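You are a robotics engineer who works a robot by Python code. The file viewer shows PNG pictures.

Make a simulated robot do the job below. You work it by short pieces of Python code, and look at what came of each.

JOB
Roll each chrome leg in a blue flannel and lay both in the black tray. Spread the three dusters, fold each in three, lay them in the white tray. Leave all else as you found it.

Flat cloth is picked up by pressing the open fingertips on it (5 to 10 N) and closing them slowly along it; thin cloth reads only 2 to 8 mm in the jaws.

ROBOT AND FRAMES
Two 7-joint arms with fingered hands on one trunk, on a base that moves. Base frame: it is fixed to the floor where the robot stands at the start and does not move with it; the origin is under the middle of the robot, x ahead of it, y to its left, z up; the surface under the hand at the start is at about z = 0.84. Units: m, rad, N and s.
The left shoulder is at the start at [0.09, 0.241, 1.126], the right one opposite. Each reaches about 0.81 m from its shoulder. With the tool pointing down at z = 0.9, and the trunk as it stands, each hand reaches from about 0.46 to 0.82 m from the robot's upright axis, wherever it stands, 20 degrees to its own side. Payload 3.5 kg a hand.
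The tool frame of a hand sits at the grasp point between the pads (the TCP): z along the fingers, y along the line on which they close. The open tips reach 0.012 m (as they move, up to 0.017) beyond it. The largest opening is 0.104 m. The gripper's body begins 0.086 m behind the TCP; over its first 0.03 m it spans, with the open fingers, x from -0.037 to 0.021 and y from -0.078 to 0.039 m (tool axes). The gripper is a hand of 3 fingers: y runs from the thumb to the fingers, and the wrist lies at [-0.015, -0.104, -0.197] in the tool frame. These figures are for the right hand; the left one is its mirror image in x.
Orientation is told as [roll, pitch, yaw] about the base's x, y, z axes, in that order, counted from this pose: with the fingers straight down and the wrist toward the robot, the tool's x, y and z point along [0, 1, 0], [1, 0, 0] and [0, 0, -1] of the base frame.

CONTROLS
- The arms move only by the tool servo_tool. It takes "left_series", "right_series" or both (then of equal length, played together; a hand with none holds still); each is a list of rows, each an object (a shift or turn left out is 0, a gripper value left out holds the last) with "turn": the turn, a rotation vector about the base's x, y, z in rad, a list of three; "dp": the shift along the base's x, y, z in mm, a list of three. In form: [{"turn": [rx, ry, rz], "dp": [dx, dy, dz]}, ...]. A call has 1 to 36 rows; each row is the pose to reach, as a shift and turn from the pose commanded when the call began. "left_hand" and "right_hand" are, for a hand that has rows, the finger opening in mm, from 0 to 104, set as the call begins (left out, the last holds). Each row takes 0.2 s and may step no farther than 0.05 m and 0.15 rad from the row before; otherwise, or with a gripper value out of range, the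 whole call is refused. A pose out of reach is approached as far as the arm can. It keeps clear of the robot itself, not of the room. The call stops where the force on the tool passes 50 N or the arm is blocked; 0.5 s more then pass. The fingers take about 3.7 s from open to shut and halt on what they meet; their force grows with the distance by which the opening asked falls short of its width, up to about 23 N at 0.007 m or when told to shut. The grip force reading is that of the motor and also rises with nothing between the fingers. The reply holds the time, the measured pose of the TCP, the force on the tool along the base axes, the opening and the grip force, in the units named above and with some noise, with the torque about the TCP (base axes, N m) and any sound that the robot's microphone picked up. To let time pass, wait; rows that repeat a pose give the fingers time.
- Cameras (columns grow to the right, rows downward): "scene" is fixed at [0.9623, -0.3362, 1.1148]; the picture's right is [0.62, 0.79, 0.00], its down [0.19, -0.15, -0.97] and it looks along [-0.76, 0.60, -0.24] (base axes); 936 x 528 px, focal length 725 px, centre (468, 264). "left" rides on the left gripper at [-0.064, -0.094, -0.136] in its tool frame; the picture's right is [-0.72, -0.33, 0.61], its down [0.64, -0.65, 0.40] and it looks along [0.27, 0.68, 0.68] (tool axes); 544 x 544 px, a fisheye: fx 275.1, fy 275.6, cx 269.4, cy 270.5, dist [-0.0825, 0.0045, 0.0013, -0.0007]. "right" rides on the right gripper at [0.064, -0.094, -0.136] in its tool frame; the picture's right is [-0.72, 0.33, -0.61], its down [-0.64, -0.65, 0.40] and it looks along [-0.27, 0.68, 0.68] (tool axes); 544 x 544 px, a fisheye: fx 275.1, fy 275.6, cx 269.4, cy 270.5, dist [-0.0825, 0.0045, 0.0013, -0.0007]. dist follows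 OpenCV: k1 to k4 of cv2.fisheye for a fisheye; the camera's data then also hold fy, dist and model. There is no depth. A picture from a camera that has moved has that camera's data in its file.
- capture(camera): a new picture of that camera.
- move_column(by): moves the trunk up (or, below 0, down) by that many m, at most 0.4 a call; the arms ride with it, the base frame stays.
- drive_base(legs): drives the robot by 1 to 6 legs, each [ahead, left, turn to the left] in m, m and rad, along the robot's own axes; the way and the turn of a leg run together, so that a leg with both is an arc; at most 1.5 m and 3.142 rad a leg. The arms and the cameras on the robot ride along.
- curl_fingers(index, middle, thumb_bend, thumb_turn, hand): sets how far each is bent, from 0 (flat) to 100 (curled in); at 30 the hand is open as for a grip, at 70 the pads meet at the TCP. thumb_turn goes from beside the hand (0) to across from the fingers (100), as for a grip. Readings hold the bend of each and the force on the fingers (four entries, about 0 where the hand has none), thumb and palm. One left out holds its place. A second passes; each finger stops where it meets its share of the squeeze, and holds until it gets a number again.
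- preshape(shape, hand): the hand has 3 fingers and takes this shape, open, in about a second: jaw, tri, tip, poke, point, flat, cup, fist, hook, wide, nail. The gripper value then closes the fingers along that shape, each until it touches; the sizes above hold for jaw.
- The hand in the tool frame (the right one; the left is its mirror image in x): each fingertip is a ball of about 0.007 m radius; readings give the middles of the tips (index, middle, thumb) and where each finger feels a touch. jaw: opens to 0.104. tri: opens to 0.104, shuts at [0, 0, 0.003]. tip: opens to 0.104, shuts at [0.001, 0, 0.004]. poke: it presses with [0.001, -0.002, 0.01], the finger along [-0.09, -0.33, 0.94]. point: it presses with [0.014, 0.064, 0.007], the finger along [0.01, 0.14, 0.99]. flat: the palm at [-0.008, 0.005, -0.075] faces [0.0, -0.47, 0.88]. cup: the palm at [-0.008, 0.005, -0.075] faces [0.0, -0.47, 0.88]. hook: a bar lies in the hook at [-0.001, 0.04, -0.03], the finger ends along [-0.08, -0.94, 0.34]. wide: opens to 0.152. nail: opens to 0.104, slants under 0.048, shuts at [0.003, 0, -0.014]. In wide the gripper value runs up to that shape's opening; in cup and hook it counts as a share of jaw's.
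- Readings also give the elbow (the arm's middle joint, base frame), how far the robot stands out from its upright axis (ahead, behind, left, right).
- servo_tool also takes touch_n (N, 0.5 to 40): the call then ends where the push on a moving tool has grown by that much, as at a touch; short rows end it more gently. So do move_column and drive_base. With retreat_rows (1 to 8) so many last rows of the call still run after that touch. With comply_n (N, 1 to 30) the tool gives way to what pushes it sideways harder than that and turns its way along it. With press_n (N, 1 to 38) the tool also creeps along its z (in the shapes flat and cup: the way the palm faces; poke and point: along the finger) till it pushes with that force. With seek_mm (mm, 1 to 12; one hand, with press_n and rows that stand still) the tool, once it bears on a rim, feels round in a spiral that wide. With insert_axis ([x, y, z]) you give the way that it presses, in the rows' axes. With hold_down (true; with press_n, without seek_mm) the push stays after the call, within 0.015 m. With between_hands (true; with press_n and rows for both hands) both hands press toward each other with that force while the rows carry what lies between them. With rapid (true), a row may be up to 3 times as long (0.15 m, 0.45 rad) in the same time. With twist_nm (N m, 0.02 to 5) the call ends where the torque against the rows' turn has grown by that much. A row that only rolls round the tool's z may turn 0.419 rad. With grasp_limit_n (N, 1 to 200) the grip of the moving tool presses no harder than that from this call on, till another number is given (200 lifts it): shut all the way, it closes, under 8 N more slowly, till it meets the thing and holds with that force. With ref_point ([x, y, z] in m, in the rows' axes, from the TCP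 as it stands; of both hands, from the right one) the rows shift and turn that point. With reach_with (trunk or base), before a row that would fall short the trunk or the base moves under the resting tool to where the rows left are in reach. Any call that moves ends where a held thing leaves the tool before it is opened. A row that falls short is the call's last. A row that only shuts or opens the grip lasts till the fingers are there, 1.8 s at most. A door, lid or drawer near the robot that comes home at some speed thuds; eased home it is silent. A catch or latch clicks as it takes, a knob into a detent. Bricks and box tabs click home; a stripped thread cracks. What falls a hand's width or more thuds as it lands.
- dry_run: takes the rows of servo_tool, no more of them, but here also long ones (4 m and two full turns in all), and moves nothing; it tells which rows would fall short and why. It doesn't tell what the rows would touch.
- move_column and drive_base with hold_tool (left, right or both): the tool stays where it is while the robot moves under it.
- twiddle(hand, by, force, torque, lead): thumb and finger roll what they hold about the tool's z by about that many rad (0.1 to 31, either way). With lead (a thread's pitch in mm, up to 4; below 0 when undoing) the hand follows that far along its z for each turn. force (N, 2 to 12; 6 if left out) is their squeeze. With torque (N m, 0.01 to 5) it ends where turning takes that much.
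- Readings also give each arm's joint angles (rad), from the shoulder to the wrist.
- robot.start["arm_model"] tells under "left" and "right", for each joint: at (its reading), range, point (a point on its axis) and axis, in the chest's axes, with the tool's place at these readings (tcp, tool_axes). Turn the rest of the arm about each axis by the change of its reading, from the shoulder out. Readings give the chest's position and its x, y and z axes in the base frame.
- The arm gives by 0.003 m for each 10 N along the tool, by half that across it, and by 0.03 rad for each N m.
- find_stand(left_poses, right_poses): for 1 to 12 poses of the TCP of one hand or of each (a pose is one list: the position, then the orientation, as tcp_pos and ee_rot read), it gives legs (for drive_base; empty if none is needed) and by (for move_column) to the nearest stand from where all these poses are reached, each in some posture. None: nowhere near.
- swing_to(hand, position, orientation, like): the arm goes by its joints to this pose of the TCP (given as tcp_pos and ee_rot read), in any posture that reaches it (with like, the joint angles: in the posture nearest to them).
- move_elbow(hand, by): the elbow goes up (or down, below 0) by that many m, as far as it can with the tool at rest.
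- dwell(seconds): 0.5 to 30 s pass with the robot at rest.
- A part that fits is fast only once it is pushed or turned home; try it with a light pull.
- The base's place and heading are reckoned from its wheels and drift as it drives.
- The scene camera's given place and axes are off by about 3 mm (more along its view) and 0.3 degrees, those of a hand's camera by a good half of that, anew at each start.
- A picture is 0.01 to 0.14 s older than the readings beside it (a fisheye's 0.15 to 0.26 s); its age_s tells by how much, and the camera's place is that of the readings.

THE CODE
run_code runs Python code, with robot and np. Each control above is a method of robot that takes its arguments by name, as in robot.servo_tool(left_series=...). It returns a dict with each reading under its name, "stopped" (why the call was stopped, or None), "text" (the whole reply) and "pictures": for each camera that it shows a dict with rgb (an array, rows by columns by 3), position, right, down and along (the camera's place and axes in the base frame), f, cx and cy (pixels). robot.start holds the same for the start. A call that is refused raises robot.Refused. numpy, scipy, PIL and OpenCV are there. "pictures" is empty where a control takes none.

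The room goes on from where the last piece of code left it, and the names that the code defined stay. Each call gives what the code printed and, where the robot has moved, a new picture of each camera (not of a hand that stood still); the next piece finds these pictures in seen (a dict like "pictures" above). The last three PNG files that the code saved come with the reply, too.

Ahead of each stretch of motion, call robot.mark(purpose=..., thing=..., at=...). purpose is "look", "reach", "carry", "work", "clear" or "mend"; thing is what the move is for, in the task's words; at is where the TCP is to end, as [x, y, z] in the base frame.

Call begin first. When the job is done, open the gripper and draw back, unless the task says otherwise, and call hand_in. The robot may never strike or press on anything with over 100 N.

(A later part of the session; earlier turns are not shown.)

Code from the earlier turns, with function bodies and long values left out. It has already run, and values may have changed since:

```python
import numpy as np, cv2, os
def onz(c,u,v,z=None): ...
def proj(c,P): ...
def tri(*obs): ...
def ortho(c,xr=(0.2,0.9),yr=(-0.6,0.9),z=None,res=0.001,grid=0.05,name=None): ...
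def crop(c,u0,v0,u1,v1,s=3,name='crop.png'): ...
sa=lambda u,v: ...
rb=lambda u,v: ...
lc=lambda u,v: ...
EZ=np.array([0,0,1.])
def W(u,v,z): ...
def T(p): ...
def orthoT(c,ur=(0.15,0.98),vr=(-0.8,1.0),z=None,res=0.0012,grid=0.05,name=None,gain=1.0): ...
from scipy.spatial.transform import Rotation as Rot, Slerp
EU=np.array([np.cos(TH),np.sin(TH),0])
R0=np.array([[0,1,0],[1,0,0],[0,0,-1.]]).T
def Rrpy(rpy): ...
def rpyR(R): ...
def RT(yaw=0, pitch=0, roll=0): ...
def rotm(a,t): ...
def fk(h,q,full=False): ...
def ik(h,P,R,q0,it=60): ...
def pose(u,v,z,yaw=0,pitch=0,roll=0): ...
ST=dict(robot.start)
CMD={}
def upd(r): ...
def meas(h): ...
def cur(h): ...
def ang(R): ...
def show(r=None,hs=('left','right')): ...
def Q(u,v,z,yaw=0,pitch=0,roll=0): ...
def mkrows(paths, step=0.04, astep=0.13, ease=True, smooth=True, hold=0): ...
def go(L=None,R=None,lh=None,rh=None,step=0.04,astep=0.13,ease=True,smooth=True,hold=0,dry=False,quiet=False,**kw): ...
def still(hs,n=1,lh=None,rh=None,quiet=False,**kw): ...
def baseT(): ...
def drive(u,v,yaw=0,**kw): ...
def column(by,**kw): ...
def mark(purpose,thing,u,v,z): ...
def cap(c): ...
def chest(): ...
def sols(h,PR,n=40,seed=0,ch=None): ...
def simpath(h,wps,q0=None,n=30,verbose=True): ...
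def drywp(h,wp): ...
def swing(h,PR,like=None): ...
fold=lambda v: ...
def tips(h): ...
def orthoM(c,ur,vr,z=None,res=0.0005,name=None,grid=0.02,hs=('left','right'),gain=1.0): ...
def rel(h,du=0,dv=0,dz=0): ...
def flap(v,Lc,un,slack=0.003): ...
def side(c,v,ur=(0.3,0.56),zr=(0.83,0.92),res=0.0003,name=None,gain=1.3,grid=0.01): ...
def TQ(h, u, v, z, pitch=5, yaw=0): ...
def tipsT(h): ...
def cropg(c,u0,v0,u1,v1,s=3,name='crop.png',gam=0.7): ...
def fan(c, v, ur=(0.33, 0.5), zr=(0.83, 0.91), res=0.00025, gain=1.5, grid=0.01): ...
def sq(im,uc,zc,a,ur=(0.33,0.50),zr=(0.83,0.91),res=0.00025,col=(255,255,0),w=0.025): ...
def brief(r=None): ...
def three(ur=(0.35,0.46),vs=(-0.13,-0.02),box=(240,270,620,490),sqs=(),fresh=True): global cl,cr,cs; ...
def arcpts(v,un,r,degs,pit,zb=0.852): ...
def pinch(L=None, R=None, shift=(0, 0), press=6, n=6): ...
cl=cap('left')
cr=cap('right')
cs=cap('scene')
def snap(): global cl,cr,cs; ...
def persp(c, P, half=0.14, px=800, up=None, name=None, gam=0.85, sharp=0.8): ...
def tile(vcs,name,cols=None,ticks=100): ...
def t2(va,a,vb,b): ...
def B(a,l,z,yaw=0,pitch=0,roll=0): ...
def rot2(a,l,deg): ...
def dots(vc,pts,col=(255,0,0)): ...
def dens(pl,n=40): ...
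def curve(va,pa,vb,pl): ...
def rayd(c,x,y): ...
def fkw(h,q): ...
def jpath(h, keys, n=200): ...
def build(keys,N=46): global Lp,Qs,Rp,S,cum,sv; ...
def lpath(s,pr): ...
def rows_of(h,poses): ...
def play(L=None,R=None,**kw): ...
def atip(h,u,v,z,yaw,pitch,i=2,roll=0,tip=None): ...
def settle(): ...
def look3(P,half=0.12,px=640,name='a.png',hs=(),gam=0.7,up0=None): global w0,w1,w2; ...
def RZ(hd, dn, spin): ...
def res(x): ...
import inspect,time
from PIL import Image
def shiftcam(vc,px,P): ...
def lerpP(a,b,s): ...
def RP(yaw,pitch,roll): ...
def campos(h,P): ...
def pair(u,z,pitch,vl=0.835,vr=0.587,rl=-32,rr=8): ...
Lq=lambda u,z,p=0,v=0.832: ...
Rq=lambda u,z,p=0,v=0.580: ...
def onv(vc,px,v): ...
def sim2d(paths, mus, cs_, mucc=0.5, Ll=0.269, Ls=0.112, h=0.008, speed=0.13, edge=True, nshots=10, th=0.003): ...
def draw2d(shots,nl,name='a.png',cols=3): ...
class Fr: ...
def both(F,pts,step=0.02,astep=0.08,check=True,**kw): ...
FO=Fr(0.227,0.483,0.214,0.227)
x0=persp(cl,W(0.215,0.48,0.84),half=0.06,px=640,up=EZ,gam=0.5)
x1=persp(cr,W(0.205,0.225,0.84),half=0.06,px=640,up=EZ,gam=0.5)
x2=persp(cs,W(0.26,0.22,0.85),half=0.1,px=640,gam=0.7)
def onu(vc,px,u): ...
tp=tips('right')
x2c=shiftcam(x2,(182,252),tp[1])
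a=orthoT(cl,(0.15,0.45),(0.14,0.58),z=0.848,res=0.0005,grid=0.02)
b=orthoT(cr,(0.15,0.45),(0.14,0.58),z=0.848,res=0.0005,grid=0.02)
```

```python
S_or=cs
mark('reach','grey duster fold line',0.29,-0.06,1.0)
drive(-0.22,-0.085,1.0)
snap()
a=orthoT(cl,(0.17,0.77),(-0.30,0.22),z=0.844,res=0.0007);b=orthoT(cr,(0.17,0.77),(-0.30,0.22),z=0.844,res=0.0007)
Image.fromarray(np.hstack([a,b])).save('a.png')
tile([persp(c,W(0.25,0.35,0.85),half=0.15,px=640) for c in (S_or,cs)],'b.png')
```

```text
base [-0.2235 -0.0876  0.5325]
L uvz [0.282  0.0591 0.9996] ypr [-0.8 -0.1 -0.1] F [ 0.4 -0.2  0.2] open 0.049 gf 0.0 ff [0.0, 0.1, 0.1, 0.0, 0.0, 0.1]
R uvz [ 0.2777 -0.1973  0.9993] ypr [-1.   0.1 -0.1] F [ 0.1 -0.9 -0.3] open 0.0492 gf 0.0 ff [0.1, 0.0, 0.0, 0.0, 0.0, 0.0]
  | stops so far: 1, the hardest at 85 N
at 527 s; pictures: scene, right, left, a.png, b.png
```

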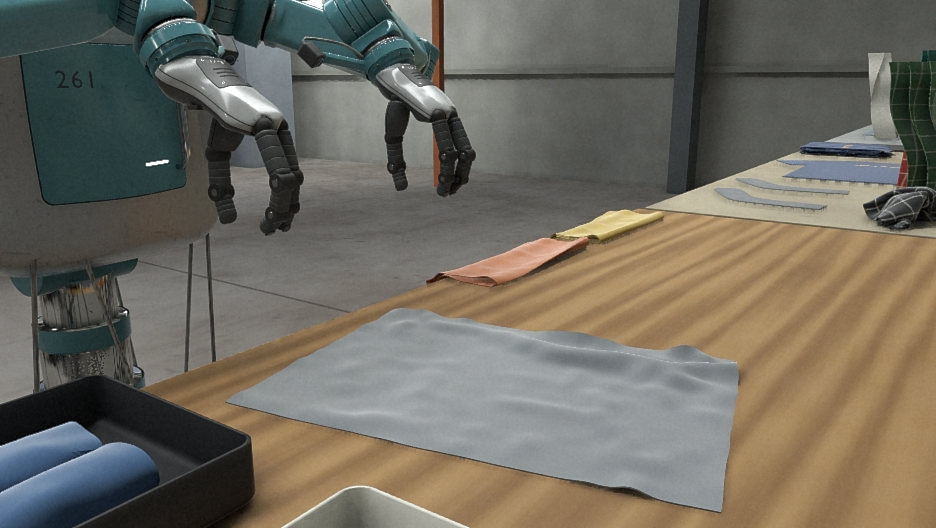

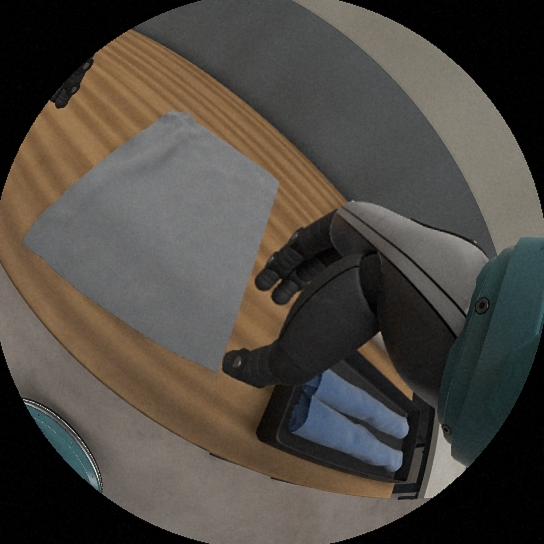

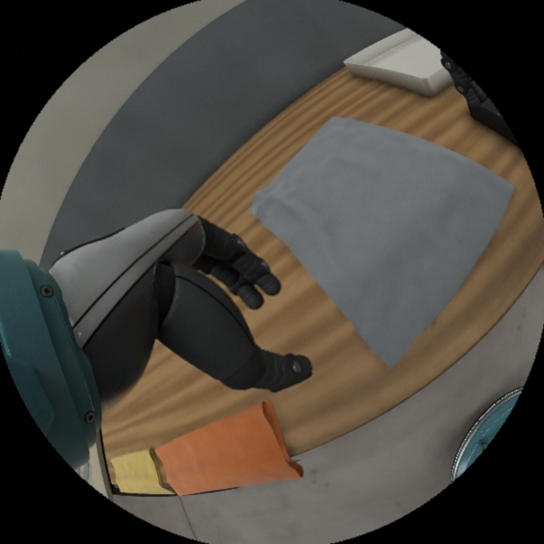

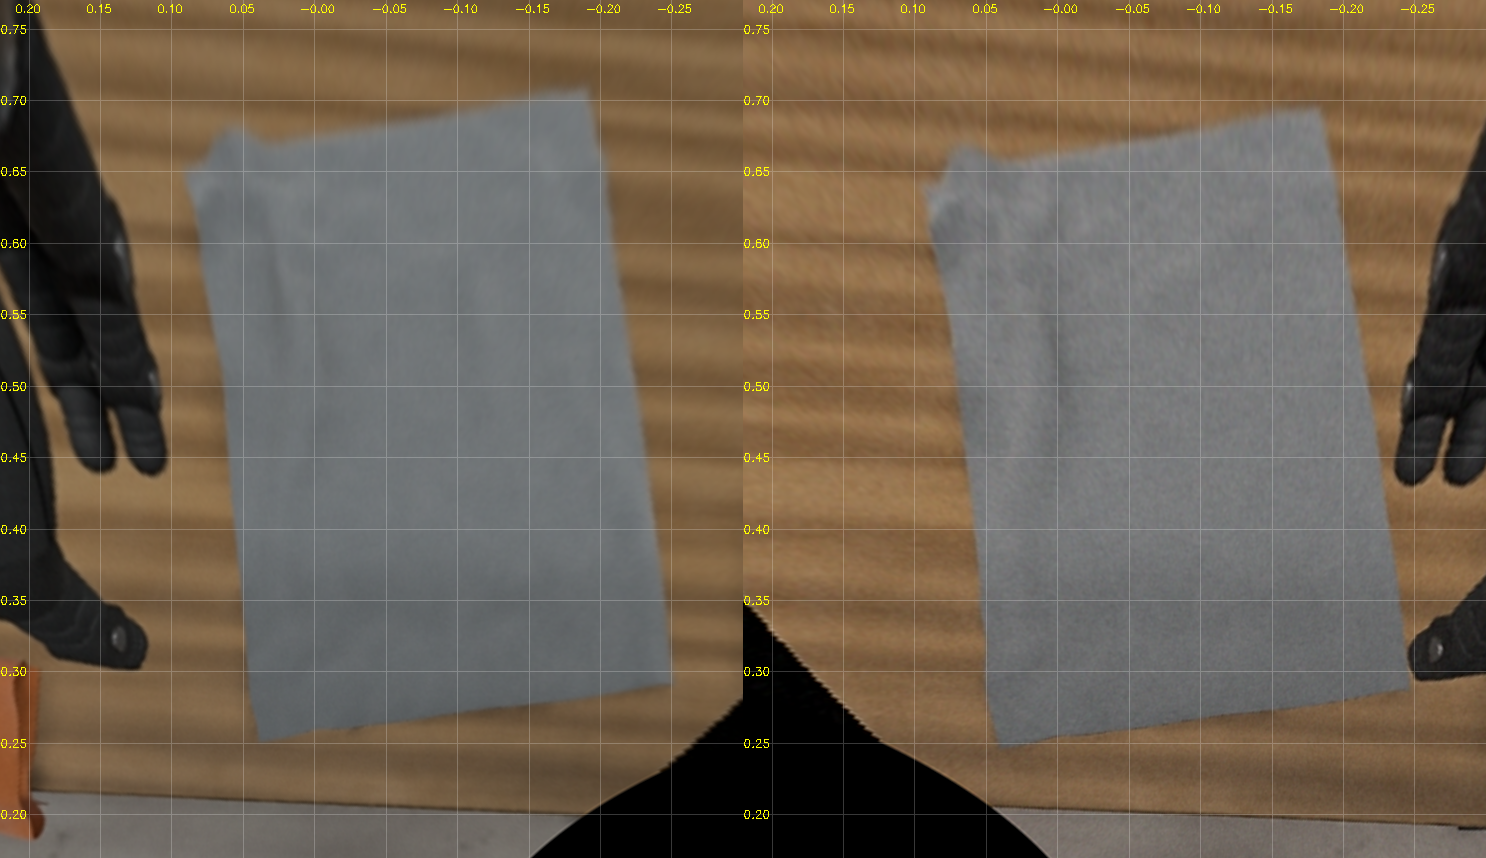

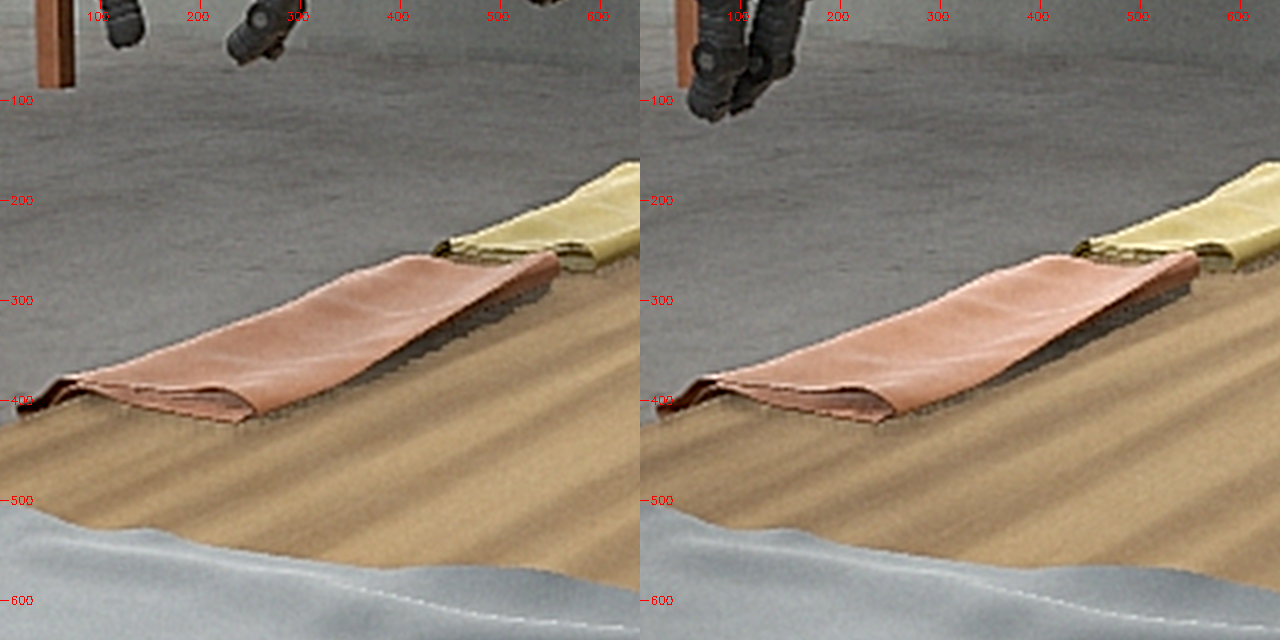

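```python
FG0=Fr(0.383,0.032,0.414,-0.207)
mark('reach','grey duster fold line',0.398,-0.088,0.855)
both(FG0,[(-0.025,0.07,0),(0,0.021,0)],step=0.025,quiet=True)
pinch(FG0.L(0,0.011),FG0.R(0,0.011),press=7,n=9)
mark('work','fold grey duster in three: lift at the crease',0.395,-0.088,0.93)
both(FG0,[(-0.003,0.087,0,0,0,0.004)],step=0.018,check=False);CMD.clear()
settle()
w0=persp(cl,meas('left')[0],half=0.06,px=640,up=EZ,gam=0.7);w1=persp(cr,meas('right')[0],half=0.06,px=640,up=EZ,gam=0.7);w2=persp(cs,W(0.40,-0.1,0.90),half=0.14,px=640,gam=0.7)
tile([w0,w1,w2],'a.png')
```

```text
L uvz [0.383  0.0307 0.8552] ypr [ 7.3 -0.1 -0.2] F [-0.4 -2.1  6.9] open 0.0 gf 23.0 ff [0.1, 0.0, 0.0, 0.0, 0.0, 0.0]
R uvz [ 0.4138 -0.2061  0.8537] ypr [ 7.4 -0.2  0.3] F [-1.2  0.7  7.2] open 0.0 gf 22.7 ff [0.0, 0.0, 0.0, 0.0, 0.0, 0.1]
  | left joints allow a turn about the tool's z of: [1.396, -1.047]
  | right joints allow a turn about the tool's z of: [1.047, -0.873]
  | stops so far: 1, the hardest at 85 N
L uvz [0.3798 0.0343 0.9266] ypr [ 7.3  0.  -0.3] F [ 1.6 -6.1 -0.1] open 0.0 gf 23.0 ff [0.0, 0.0, 0.0, 0.0, 0.0, 0.0]
R uvz [ 0.4108 -0.2103  0.9251] ypr [ 7.4  0.2 -0.2] F [-0.8  5.  -0.8] open 0.0 gf 23.1 ff [0.1, 0.0, 0.1, 0.1, 0.0, 0.0]
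  | left joints allow a turn about the tool's z of: [1.745, -1.222]
  | right joints allow a turn about the tool's z of: [1.222, -1.222]
  | stops so far: 1, the hardest at 85 N
settle 3 3.6
at 539 s; pictures: scene, right, left, a.png
```

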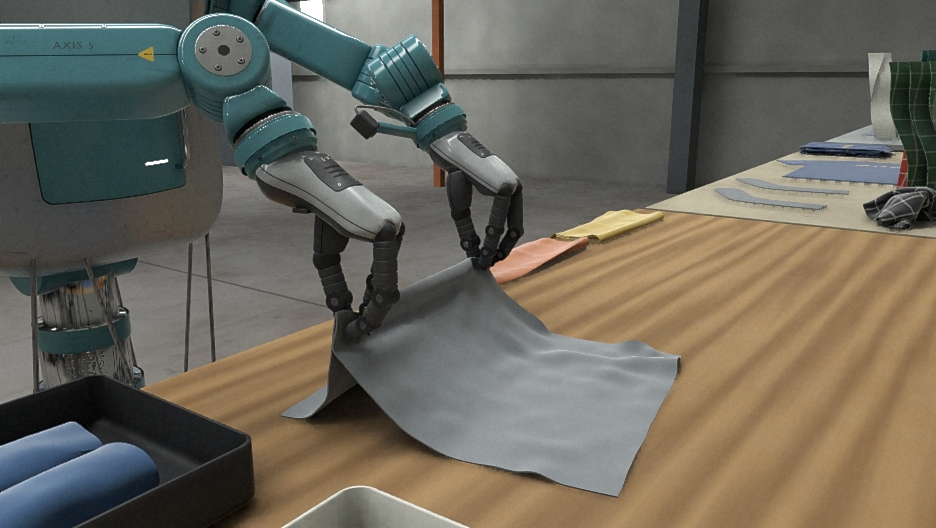

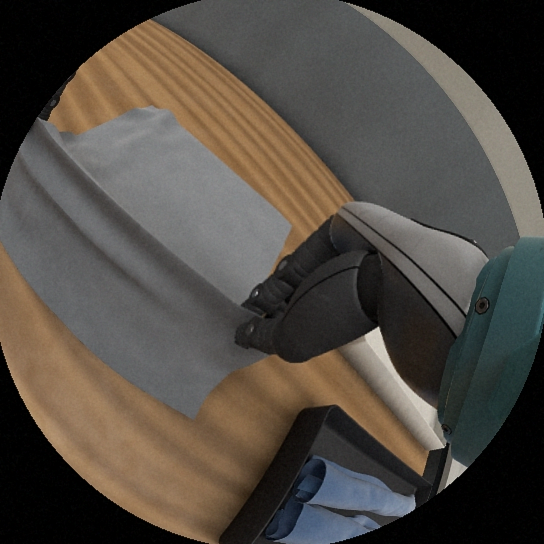

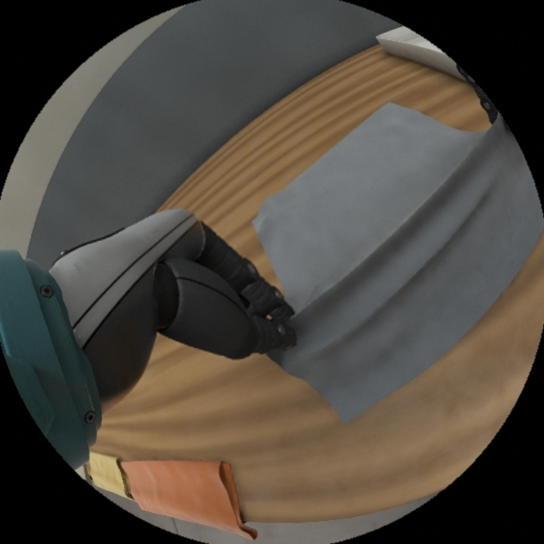

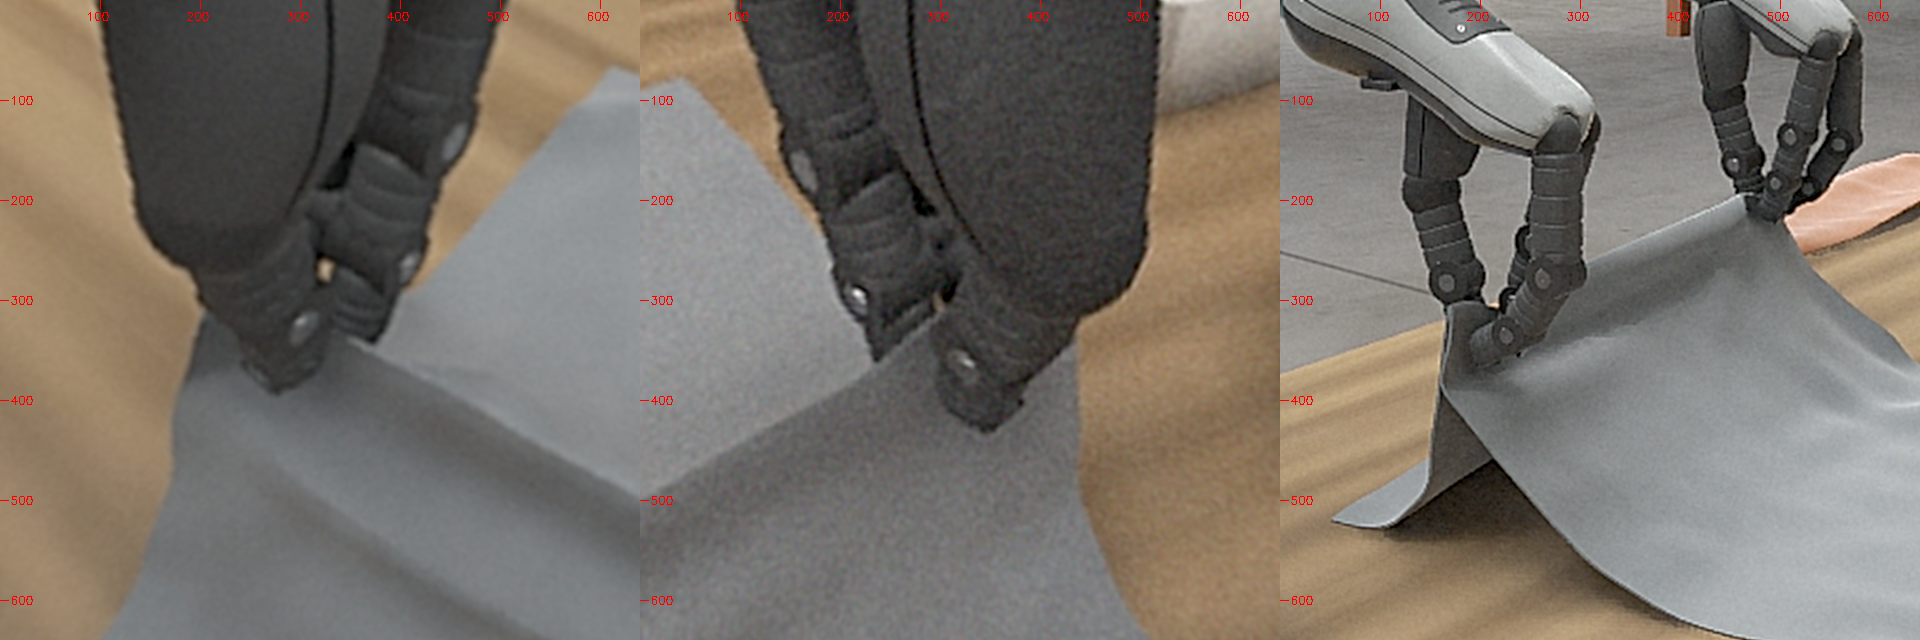

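```python
FG=Fr(0.208,0.035,0.194,-0.207)
FGm=Fr(0.35,0.034,0.365,-0.208)
mark('work','fold grey duster in three: lift at the crease',0.185,-0.085,1.125)
WL=[FGm.L(0.02,0.16,0),FG.L(0.10,0.25,0),FG.L(0.03,0.285,0),FG.L(-0.015,0.282,0)]
WR=[FGm.R(0.02,0.16,0),FG.R(0.10,0.25,0),FG.R(0.03,0.285,0),FG.R(-0.015,0.282,0)]
rows=mkrows({'left':WL,'right':WR},0.02,0.09,True,True,0)
t=robot.dry_run(**{h+'_series':v for h,v in rows.items()})['text'].split('\n')[0];print(t)
print(drywp('left',WL+[FG.L(0.17,0.11,3),FG.L(-0.02,0.012,-48)]),drywp('right',WR+[FG.R(0.17,0.11,3),FG.R(-0.02,0.012,-48)]))
if t.startswith('every'):
    go(L=WL,R=WR,step=0.02)
    settle()
    look3(W(0.19,-0.085,0.98),half=0.19,up0=EZ)
```

```text
every row is in reach
every row is in reach every row is in reach
L uvz [0.1931 0.0377 1.1244] ypr [-2.7 -0.2  0.4] F [ 0.1 -4.9 -0.2] open 0.0 gf 23.0 ff [0.0, 0.0, 0.0, 0.0, 0.0, 0.0]
R uvz [ 0.1792 -0.2078  1.1248] ypr [-3.5  0.  -0.3] F [ 0.4  3.6 -0.3] open 0.0 gf 22.6 ff [0.1, 0.1, 0.1, 0.0, 0.1, 0.1]
  | left joints allow a turn about the tool's z of: [4.014, -2.269]
  | right joints allow a turn about the tool's z of: [2.094, -4.363]
  | stops so far: 1, the hardest at 85 N
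settle 7 4.1
at 551 s; pictures: scene, right, left, a.png
```

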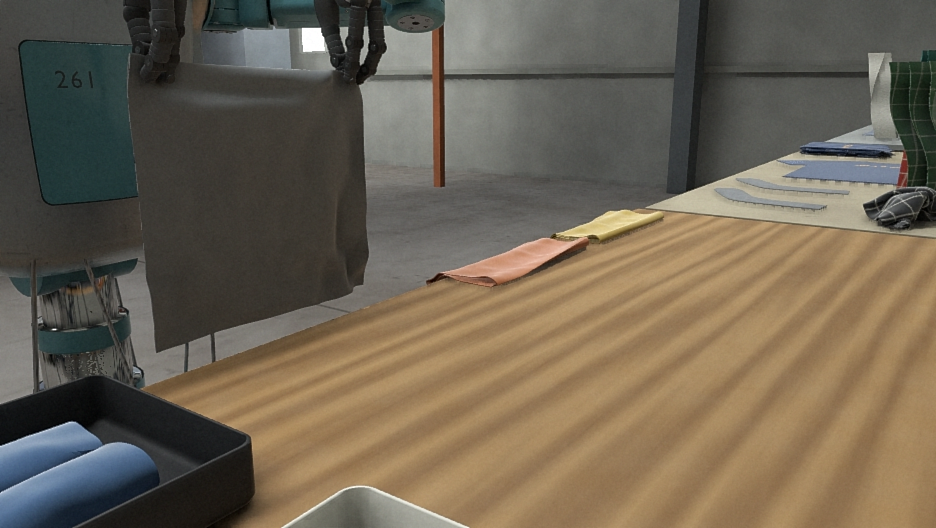

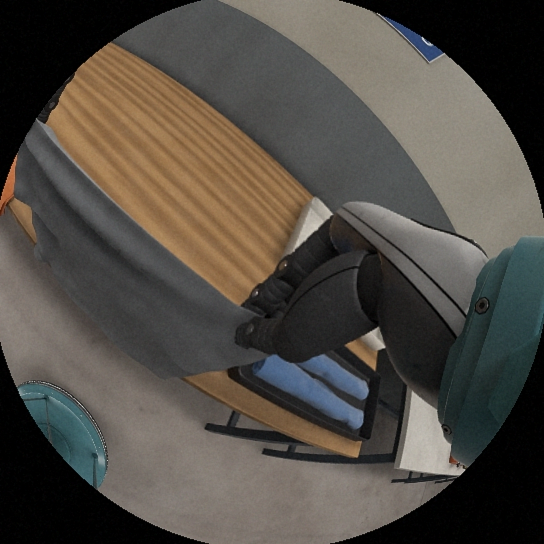

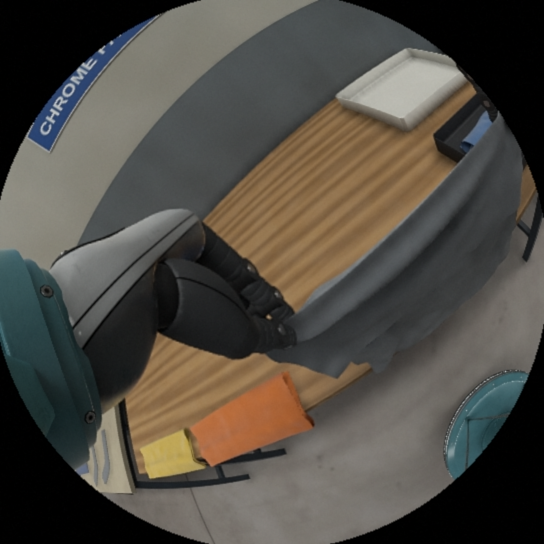

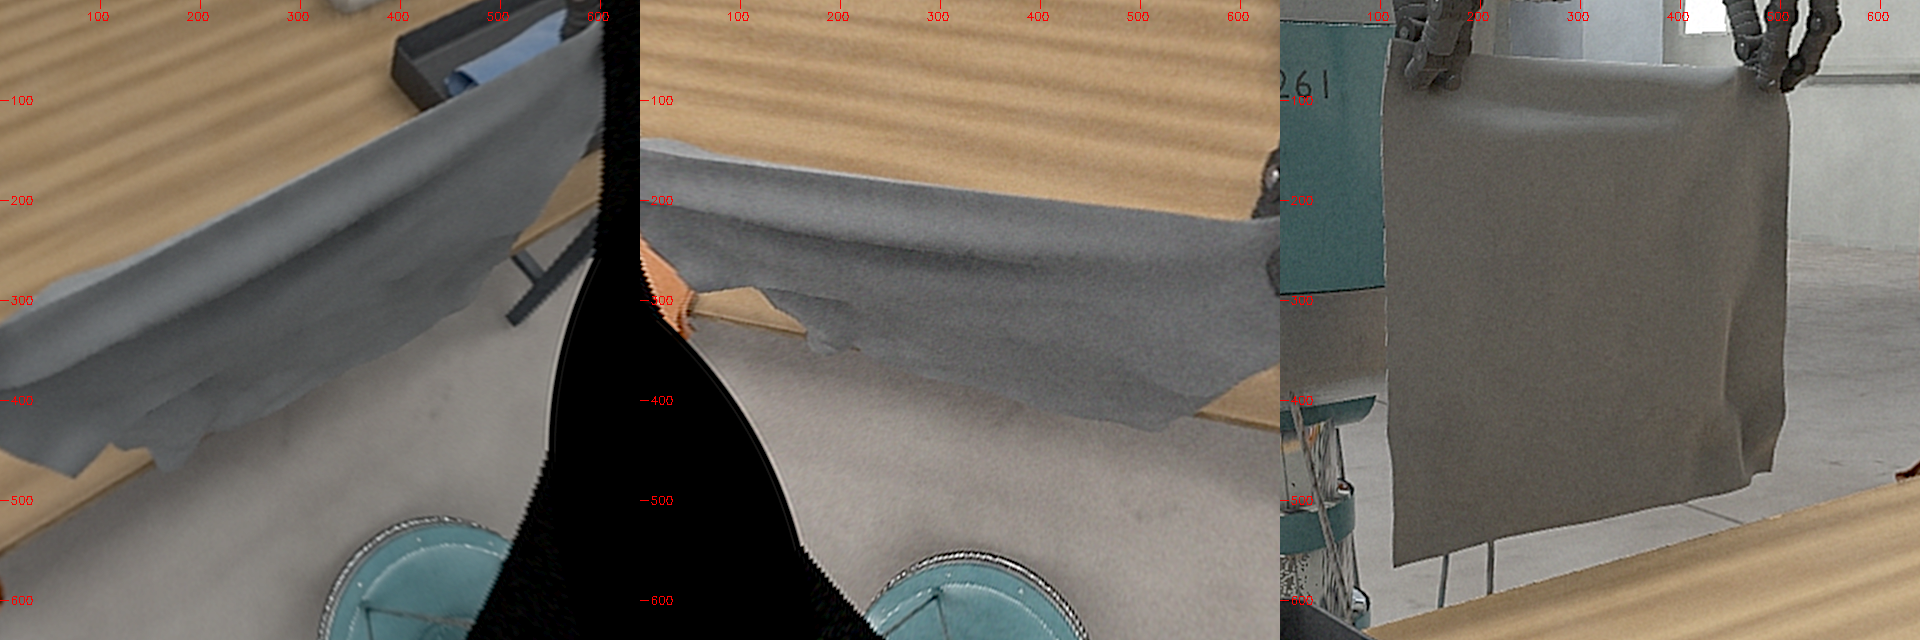

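```python
tr=tipsT('right');tl=tipsT('left');print(tr,tl)
for n,px,u in [('R apex',(112,38),0.177),('R long',(114,567),0.18),('R tip',(133,77),tr[1,0]),('L long',(491,471),0.195),('L long2',(468,485),0.19),('Ltip',(490,82),tl[0,0])]:
    print(n,onu(w2,px,u))
for n,px,v in [('R apex',(112,38),-0.232),('R long',(114,567),-0.228),('R tip',(133,77),tr[1,1]),('L long',(491,471),0.052),('Ltip',(490,82),tl[0,1])]:
    print(n,onv(w2,px,v))
```

```text
[[ 0.1819 -0.2025  1.1211]
 [ 0.1802 -0.2187  1.1219]
 [ 0.1668 -0.2067  1.1212]] [[0.1967 0.0324 1.1192]
 [0.1981 0.05   1.1205]
 [0.1846 0.0396 1.1203]]
R apex [ 0.177  -0.2152  1.1416]
R long [ 0.18   -0.2237  0.8552]
R tip [ 0.1802 -0.2049  1.1215]
L long [0.195  0.0589 0.8632]
L long2 [0.19   0.0423 0.8554]
Ltip [0.1967 0.0488 1.1197]
R apex [ 0.205  -0.232   1.1405]
R long [ 0.1872 -0.228   0.8581]
R tip [ 0.2025 -0.2187  1.1213]
L long [0.2015 0.052  0.8658]
Ltip [0.2125 0.0324 1.1196]
at 551 s; pictures: none, as the robot has not moved
```

```python
FG=Fr(0.208,0.034,0.194,-0.206)
dz=0.006
mark('work','fold grey duster in three: lay the bottom third',0.375,-0.095,0.958)
both(FG,[(-0.013,0.255+dz,0),(0.0,0.246+dz,0),(0.05,0.228+dz,2),(0.10,0.203+dz,4),(0.14+dz/2,0.155+dz/2,4),(0.172+dz/2,0.112+dz/2,3)],step=0.018)
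settle()
look3(W(0.27,-0.09,0.87),half=0.17,up0=EZ)
a=orthoT(cl,(0.13,0.41),(-0.30,0.12),z=0.843,res=0.0005,grid=0.02);b=orthoT(cr,(0.13,0.41),(-0.30,0.12),z=0.843,res=0.0005,grid=0.02)
Image.fromarray(np.hstack([a,b])).save('b.png')
```

```text
L uvz [0.3823 0.0262 0.9578] ypr [-2.9  3.3  0.4] F [-0.7 -4.2  0.5] open 0.0 gf 22.8 ff [0.0, 0.0, 0.0, 0.0, 0.0, 0.0]
R uvz [ 0.3686 -0.2178  0.9587] ypr [-3.4  3.   0. ] F [-0.2  1.7 -0.6] open 0.0 gf 23.2 ff [0.0, 0.0, 0.0, 0.0, 0.0, 0.0]
  | left joints allow a turn about the tool's z of: [1.396, -1.396]
  | right joints allow a turn about the tool's z of: [1.571, -1.745]
  | stops so far: 1, the hardest at 85 N
settle 7 15.3
at 564 s; pictures: scene, right, left, a.png, b.png
```

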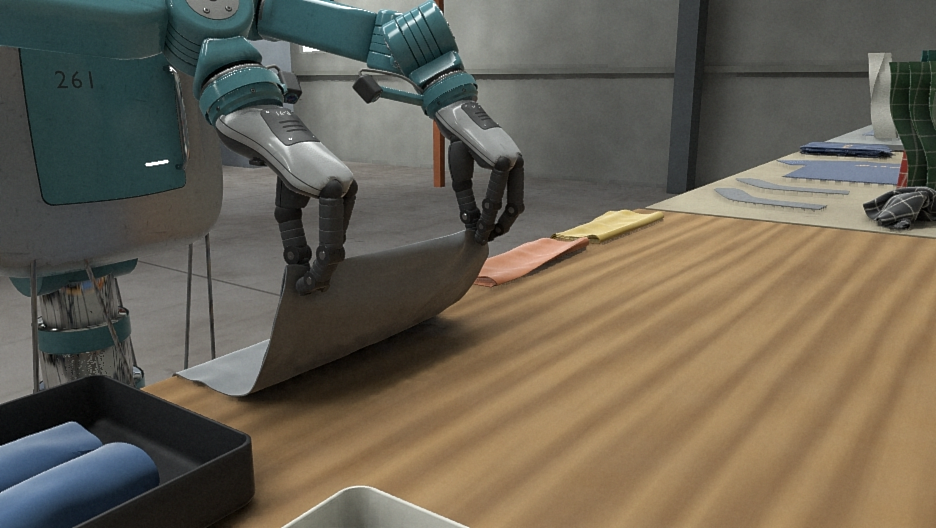

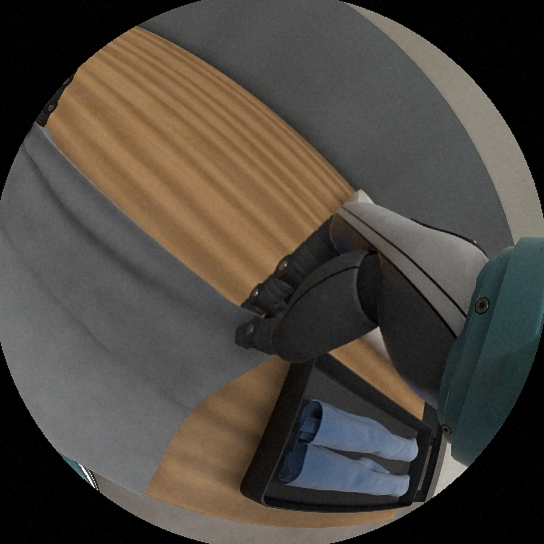

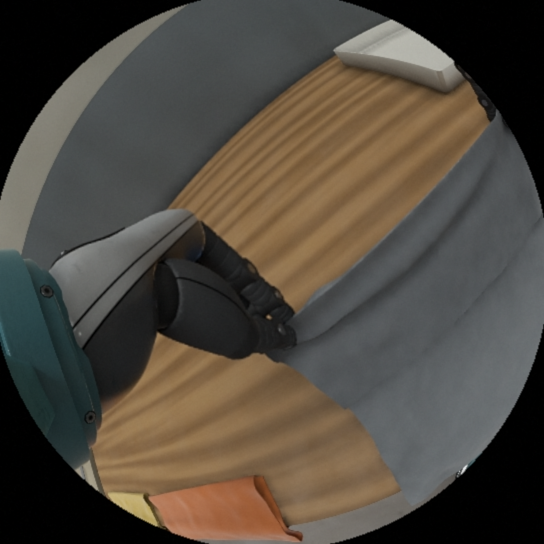

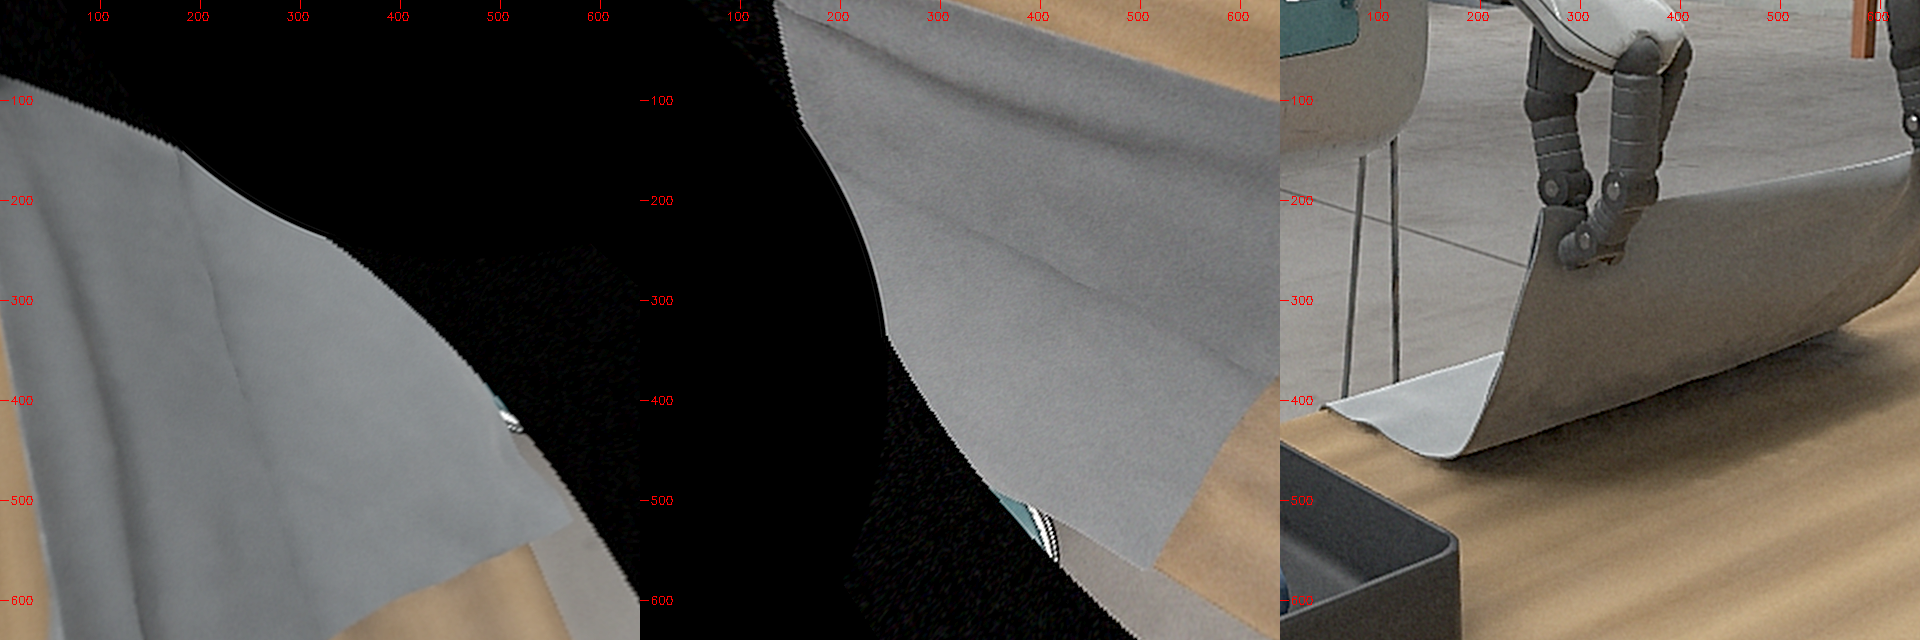

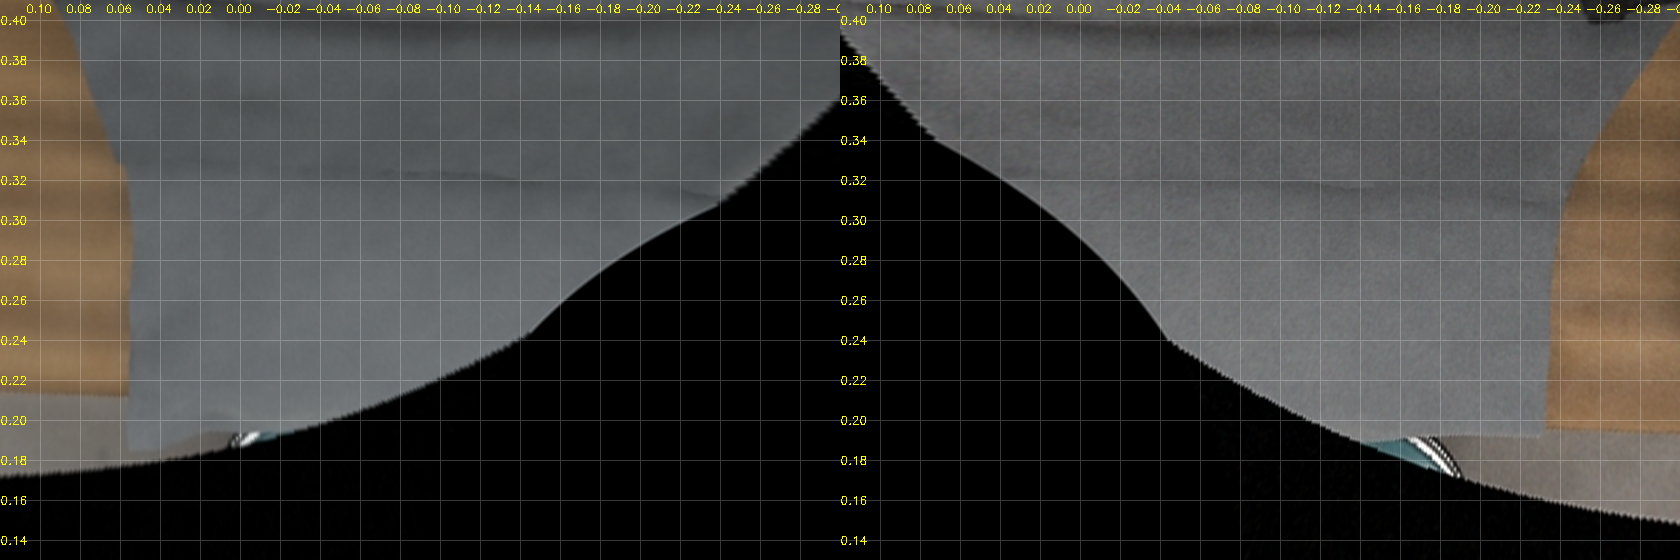

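```python
mark('work','fold grey duster in three: fold back',0.188,-0.086,0.866)
both(FG,[(0.182,0.112,3),(0.14,0.116,0),(0.10,0.112,-6),(0.05,0.075,-20),(0.005,0.04,-35),(-0.010,0.022,-45)],step=0.016)
time.sleep(1.5);snap()
x0=persp(cl,W(0.195,0.034,0.84),half=0.06,px=640,up=EZ,gam=0.5);x1=persp(cr,W(0.185,-0.206,0.84),half=0.06,px=640,up=EZ,gam=0.5);x2=persp(cs,W(0.25,-0.2,0.85),half=0.1,px=640,gam=0.7)
tile([x0,x1,x2],'a.png')
```

```text
L uvz [0.1971 0.0368 0.8648] ypr [ -3.1 -44.7  -0.2] F [ 0.1 -5.8  0.9] open 0.0 gf 23.4 ff [0.0, 0.0, 0.0, 0.0, 0.0, 0.1]
R uvz [ 0.1836 -0.2067  0.8655] ypr [ -3.4 -44.9   0.1] F [ 0.7  3.1 -1.7] open 0.0 gf 23.2 ff [0.1, 0.0, 0.0, 0.0, 0.0, 0.0]
  | left joints allow a turn about the tool's z of: [5.236, -2.269]
  | right joints allow a turn about the tool's z of: [1.92, -5.236]
  | stops so far: 1, the hardest at 85 N
at 571 s; pictures: scene, right, left, a.png
```

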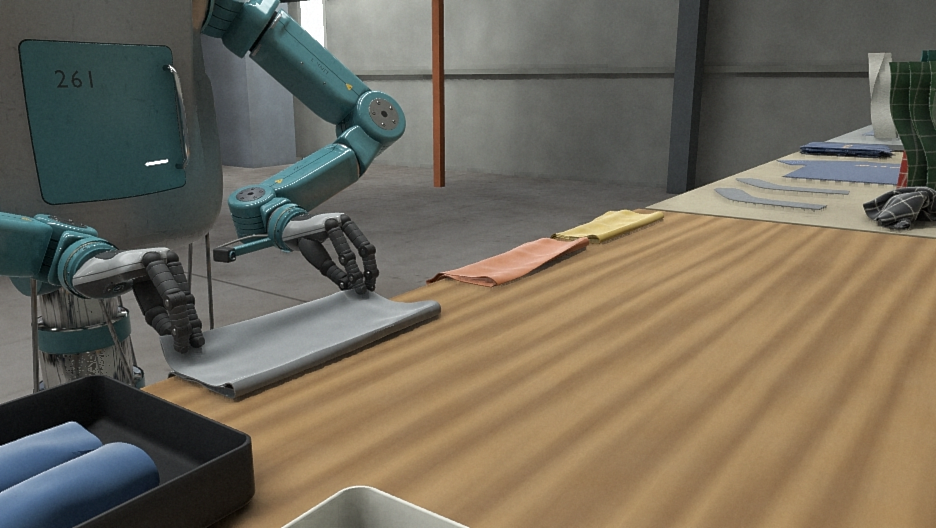

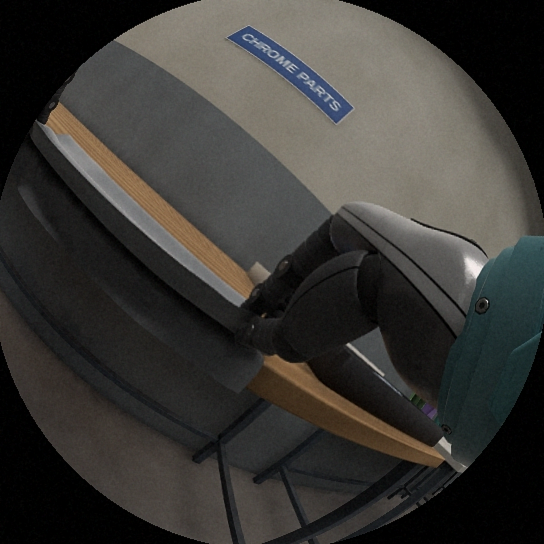

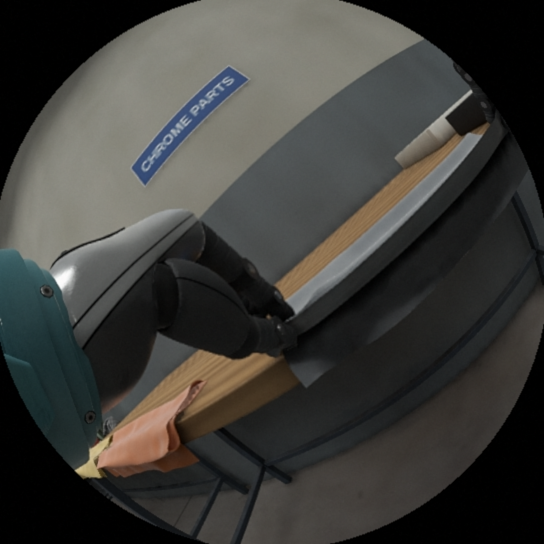

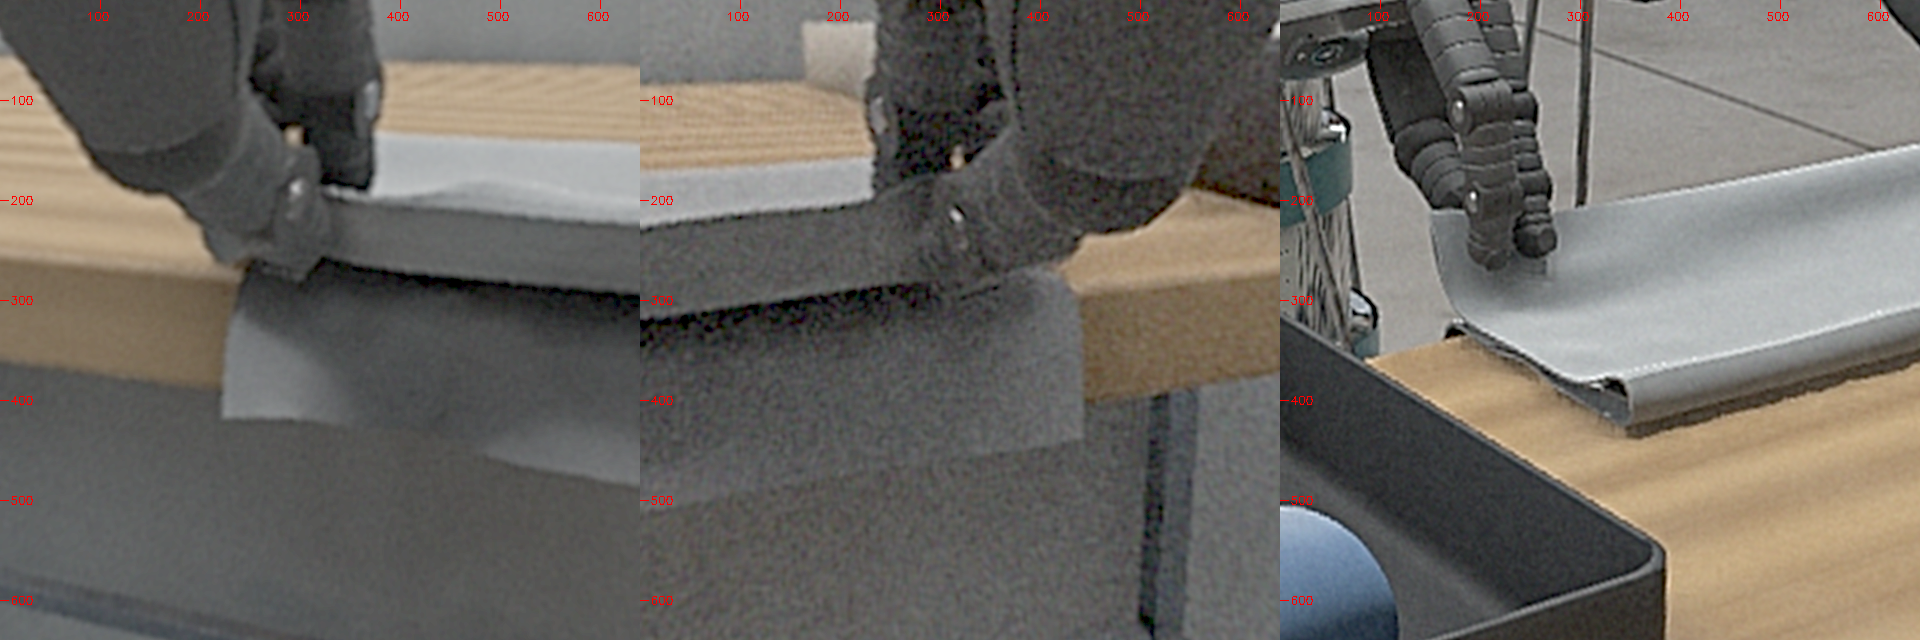

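```python
def pose6(P):
    e=Rot.from_matrix(P[1]@R0.T).as_euler('xyz');return [float(x) for x in np.r_[P[0],e]]
print(ST['left_ee_rot'],pose6(meas('left'))[3:],ST['left_joint angles'],ST['right_joint angles'])
def GP(F,side,x,z,down,hd=0,dv=0):
    a=(F.l if side=='l' else F.r)+x*F.n;s=1 if side=='l' else -1
    return (W(a[0],a[1]+s*dv,0.843+z),RZ(F.yaw-s*hd,down,0))
for hd in (0,20,40):
  for dn in (0,-8):
    Lw=[GP(FG,'l',-0.06,-0.008,dn,hd),GP(FG,'l',-0.014,-0.005,dn,hd)];Rw=[GP(FG,'r',-0.06,-0.008,dn,hd),GP(FG,'r',-0.014,-0.005,dn,hd)]
    print(hd,dn,drywp('left',Lw),'|',drywp('right',Rw))
    r=robot.find_stand(left_poses=[pose6(p) for p in Lw],right_poses=[pose6(p) for p in Rw]);print('   ',r['text'] if isinstance(r,dict) else r)
```

```text
[-0.003, -0.78, 0.243] [-0.002999999999999961, -0.7799999999999998, 0.24299999999999994] [0.805, 0.681, -1.861, 2.028, -0.897, -1.532, 1.894] [0.908, 0.536, -2.028, 2.019, -0.782, -1.831, 1.948]
0 0 every row is in reach | every row is in reach
solution.py:74: UserWarning: Gimbal lock detected. Setting third angle to zero since it is not possible to uniquely determine all angles.
    legs: []
by: -0.1
0 -8 every row is in reach | every row is in reach
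    legs: []
by: -0.1
20 0 every row is in reach | every row is in reach
    legs: []
by: -0.1
20 -8 every row is in reach | every row is in reach
    legs: []
by: -0.1
40 0 left hand would fall short: row 2 (row 2: joint 6, 7 at its end (1 is at the shoulder); short by 0.007 m and 0.0 rad; another posture of the arm reaches the last pose; with reach_with the robot looks for a place from which the rows are in reach) | every row is in reach
    legs: []
by: -0.1
40 -8 left hand would fall short: row 2 (row 2: joint 6, 7 at its end (1 is at the shoulder); short by 0.042 m and 0.035 rad; another posture of the arm reaches the last pose; with reach_with the robot looks for a place from which the rows are in reach) | every row is in reach
    legs: []
by: -0.2
at 578 s; pictures: scene
```

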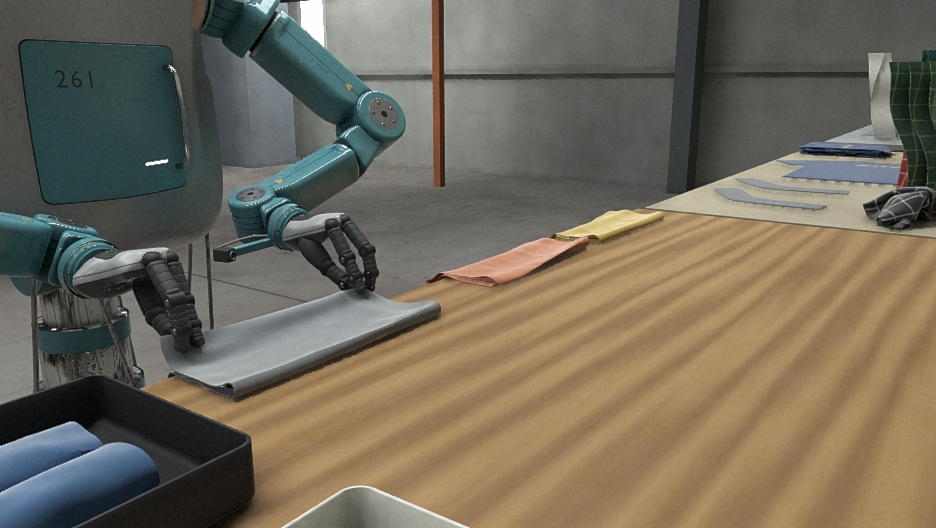

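```python
mark('clear','grey duster',0.14,-0.086,0.865)
both(FG,[(-0.017,0.013,-48,0,0,-0.001)],step=0.004,check=False,quiet=True)
both(FG,[(-0.019,0.012,-48,0,0,-0.001)],lh=36,rh=36,step=0.002,ease=False,hold=3,check=False,quiet=True)
r=both(FG,[(-0.04,0.02,-50),(-0.065,0.018,-58)],lh=60,rh=60,step=0.015,astep=0.1)
mark('reach','grey packet, all three layers',0.14,-0.086,0.86)
column(-0.10,hold_tool='both')
snap()
x0=persp(cl,W(0.195,0.034,0.84),half=0.07,px=640,up=EZ,gam=0.5);x1=persp(cr,W(0.185,-0.206,0.84),half=0.07,px=640,up=EZ,gam=0.5);x2=persp(cs,W(0.25,-0.15,0.85),half=0.14,px=640,gam=0.7)
tile([x0,x1,x2],'a.png');print(ST['left_joint angles'],ST['right_joint angles'])
```

```text
L uvz [0.1428 0.0403 0.8604] ypr [ -3.4 -57.7   0.5] F [ 0.1 -4.   0.4] open 0.0582 gf 0.1 ff [0.0, 0.0, 0.1, 0.1, 0.0, 0.0]
R uvz [ 0.129  -0.2042  0.8616] ypr [ -3.4 -58.1  -0.1] F [ 0.6  1.2 -3. ] open 0.0589 gf 0.0 ff [0.1, 0.1, 0.1, 0.0, 0.0, 0.1]
  | left joints allow a turn about the tool's z of: [4.712, -2.269]
  | right joints allow a turn about the tool's z of: [1.92, -4.712]
  | stops so far: 1, the hardest at 85 N
L uvz [0.1432 0.0405 0.8606] ypr [ -3.4 -57.6   0.5] F [-0.4 -4.1  0.1] open 0.0582 gf 0.1 ff [0.1, 0.1, 0.0, 0.0, 0.0, 0.0]
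R uvz [ 0.1295 -0.2043  0.8613] ypr [ -3.4 -58.1  -0. ] F [ 1.2  0.7 -2.9] open 0.0589 gf 0.1 ff [0.1, 0.1, 0.1, 0.0, 0.1, 0.0]
  | right hand out of reach, approached as far as the arm can: row 1
  | stops so far: 1, the hardest at 85 N
[-0.1357, -0.1352, 1.1804] [[0.9437, 0.2955, -0.1488], [-0.2988, 0.9543, 0.0], [0.142, 0.0445, 0.9889]]
[0.731, 0.707, -1.962, 2.182, -1.299, -1.763, 1.775] [0.471, 0.614, -1.726, 2.14, -1.415, -1.754, 1.635]
at 584 s; pictures: scene, right, left, a.png
```

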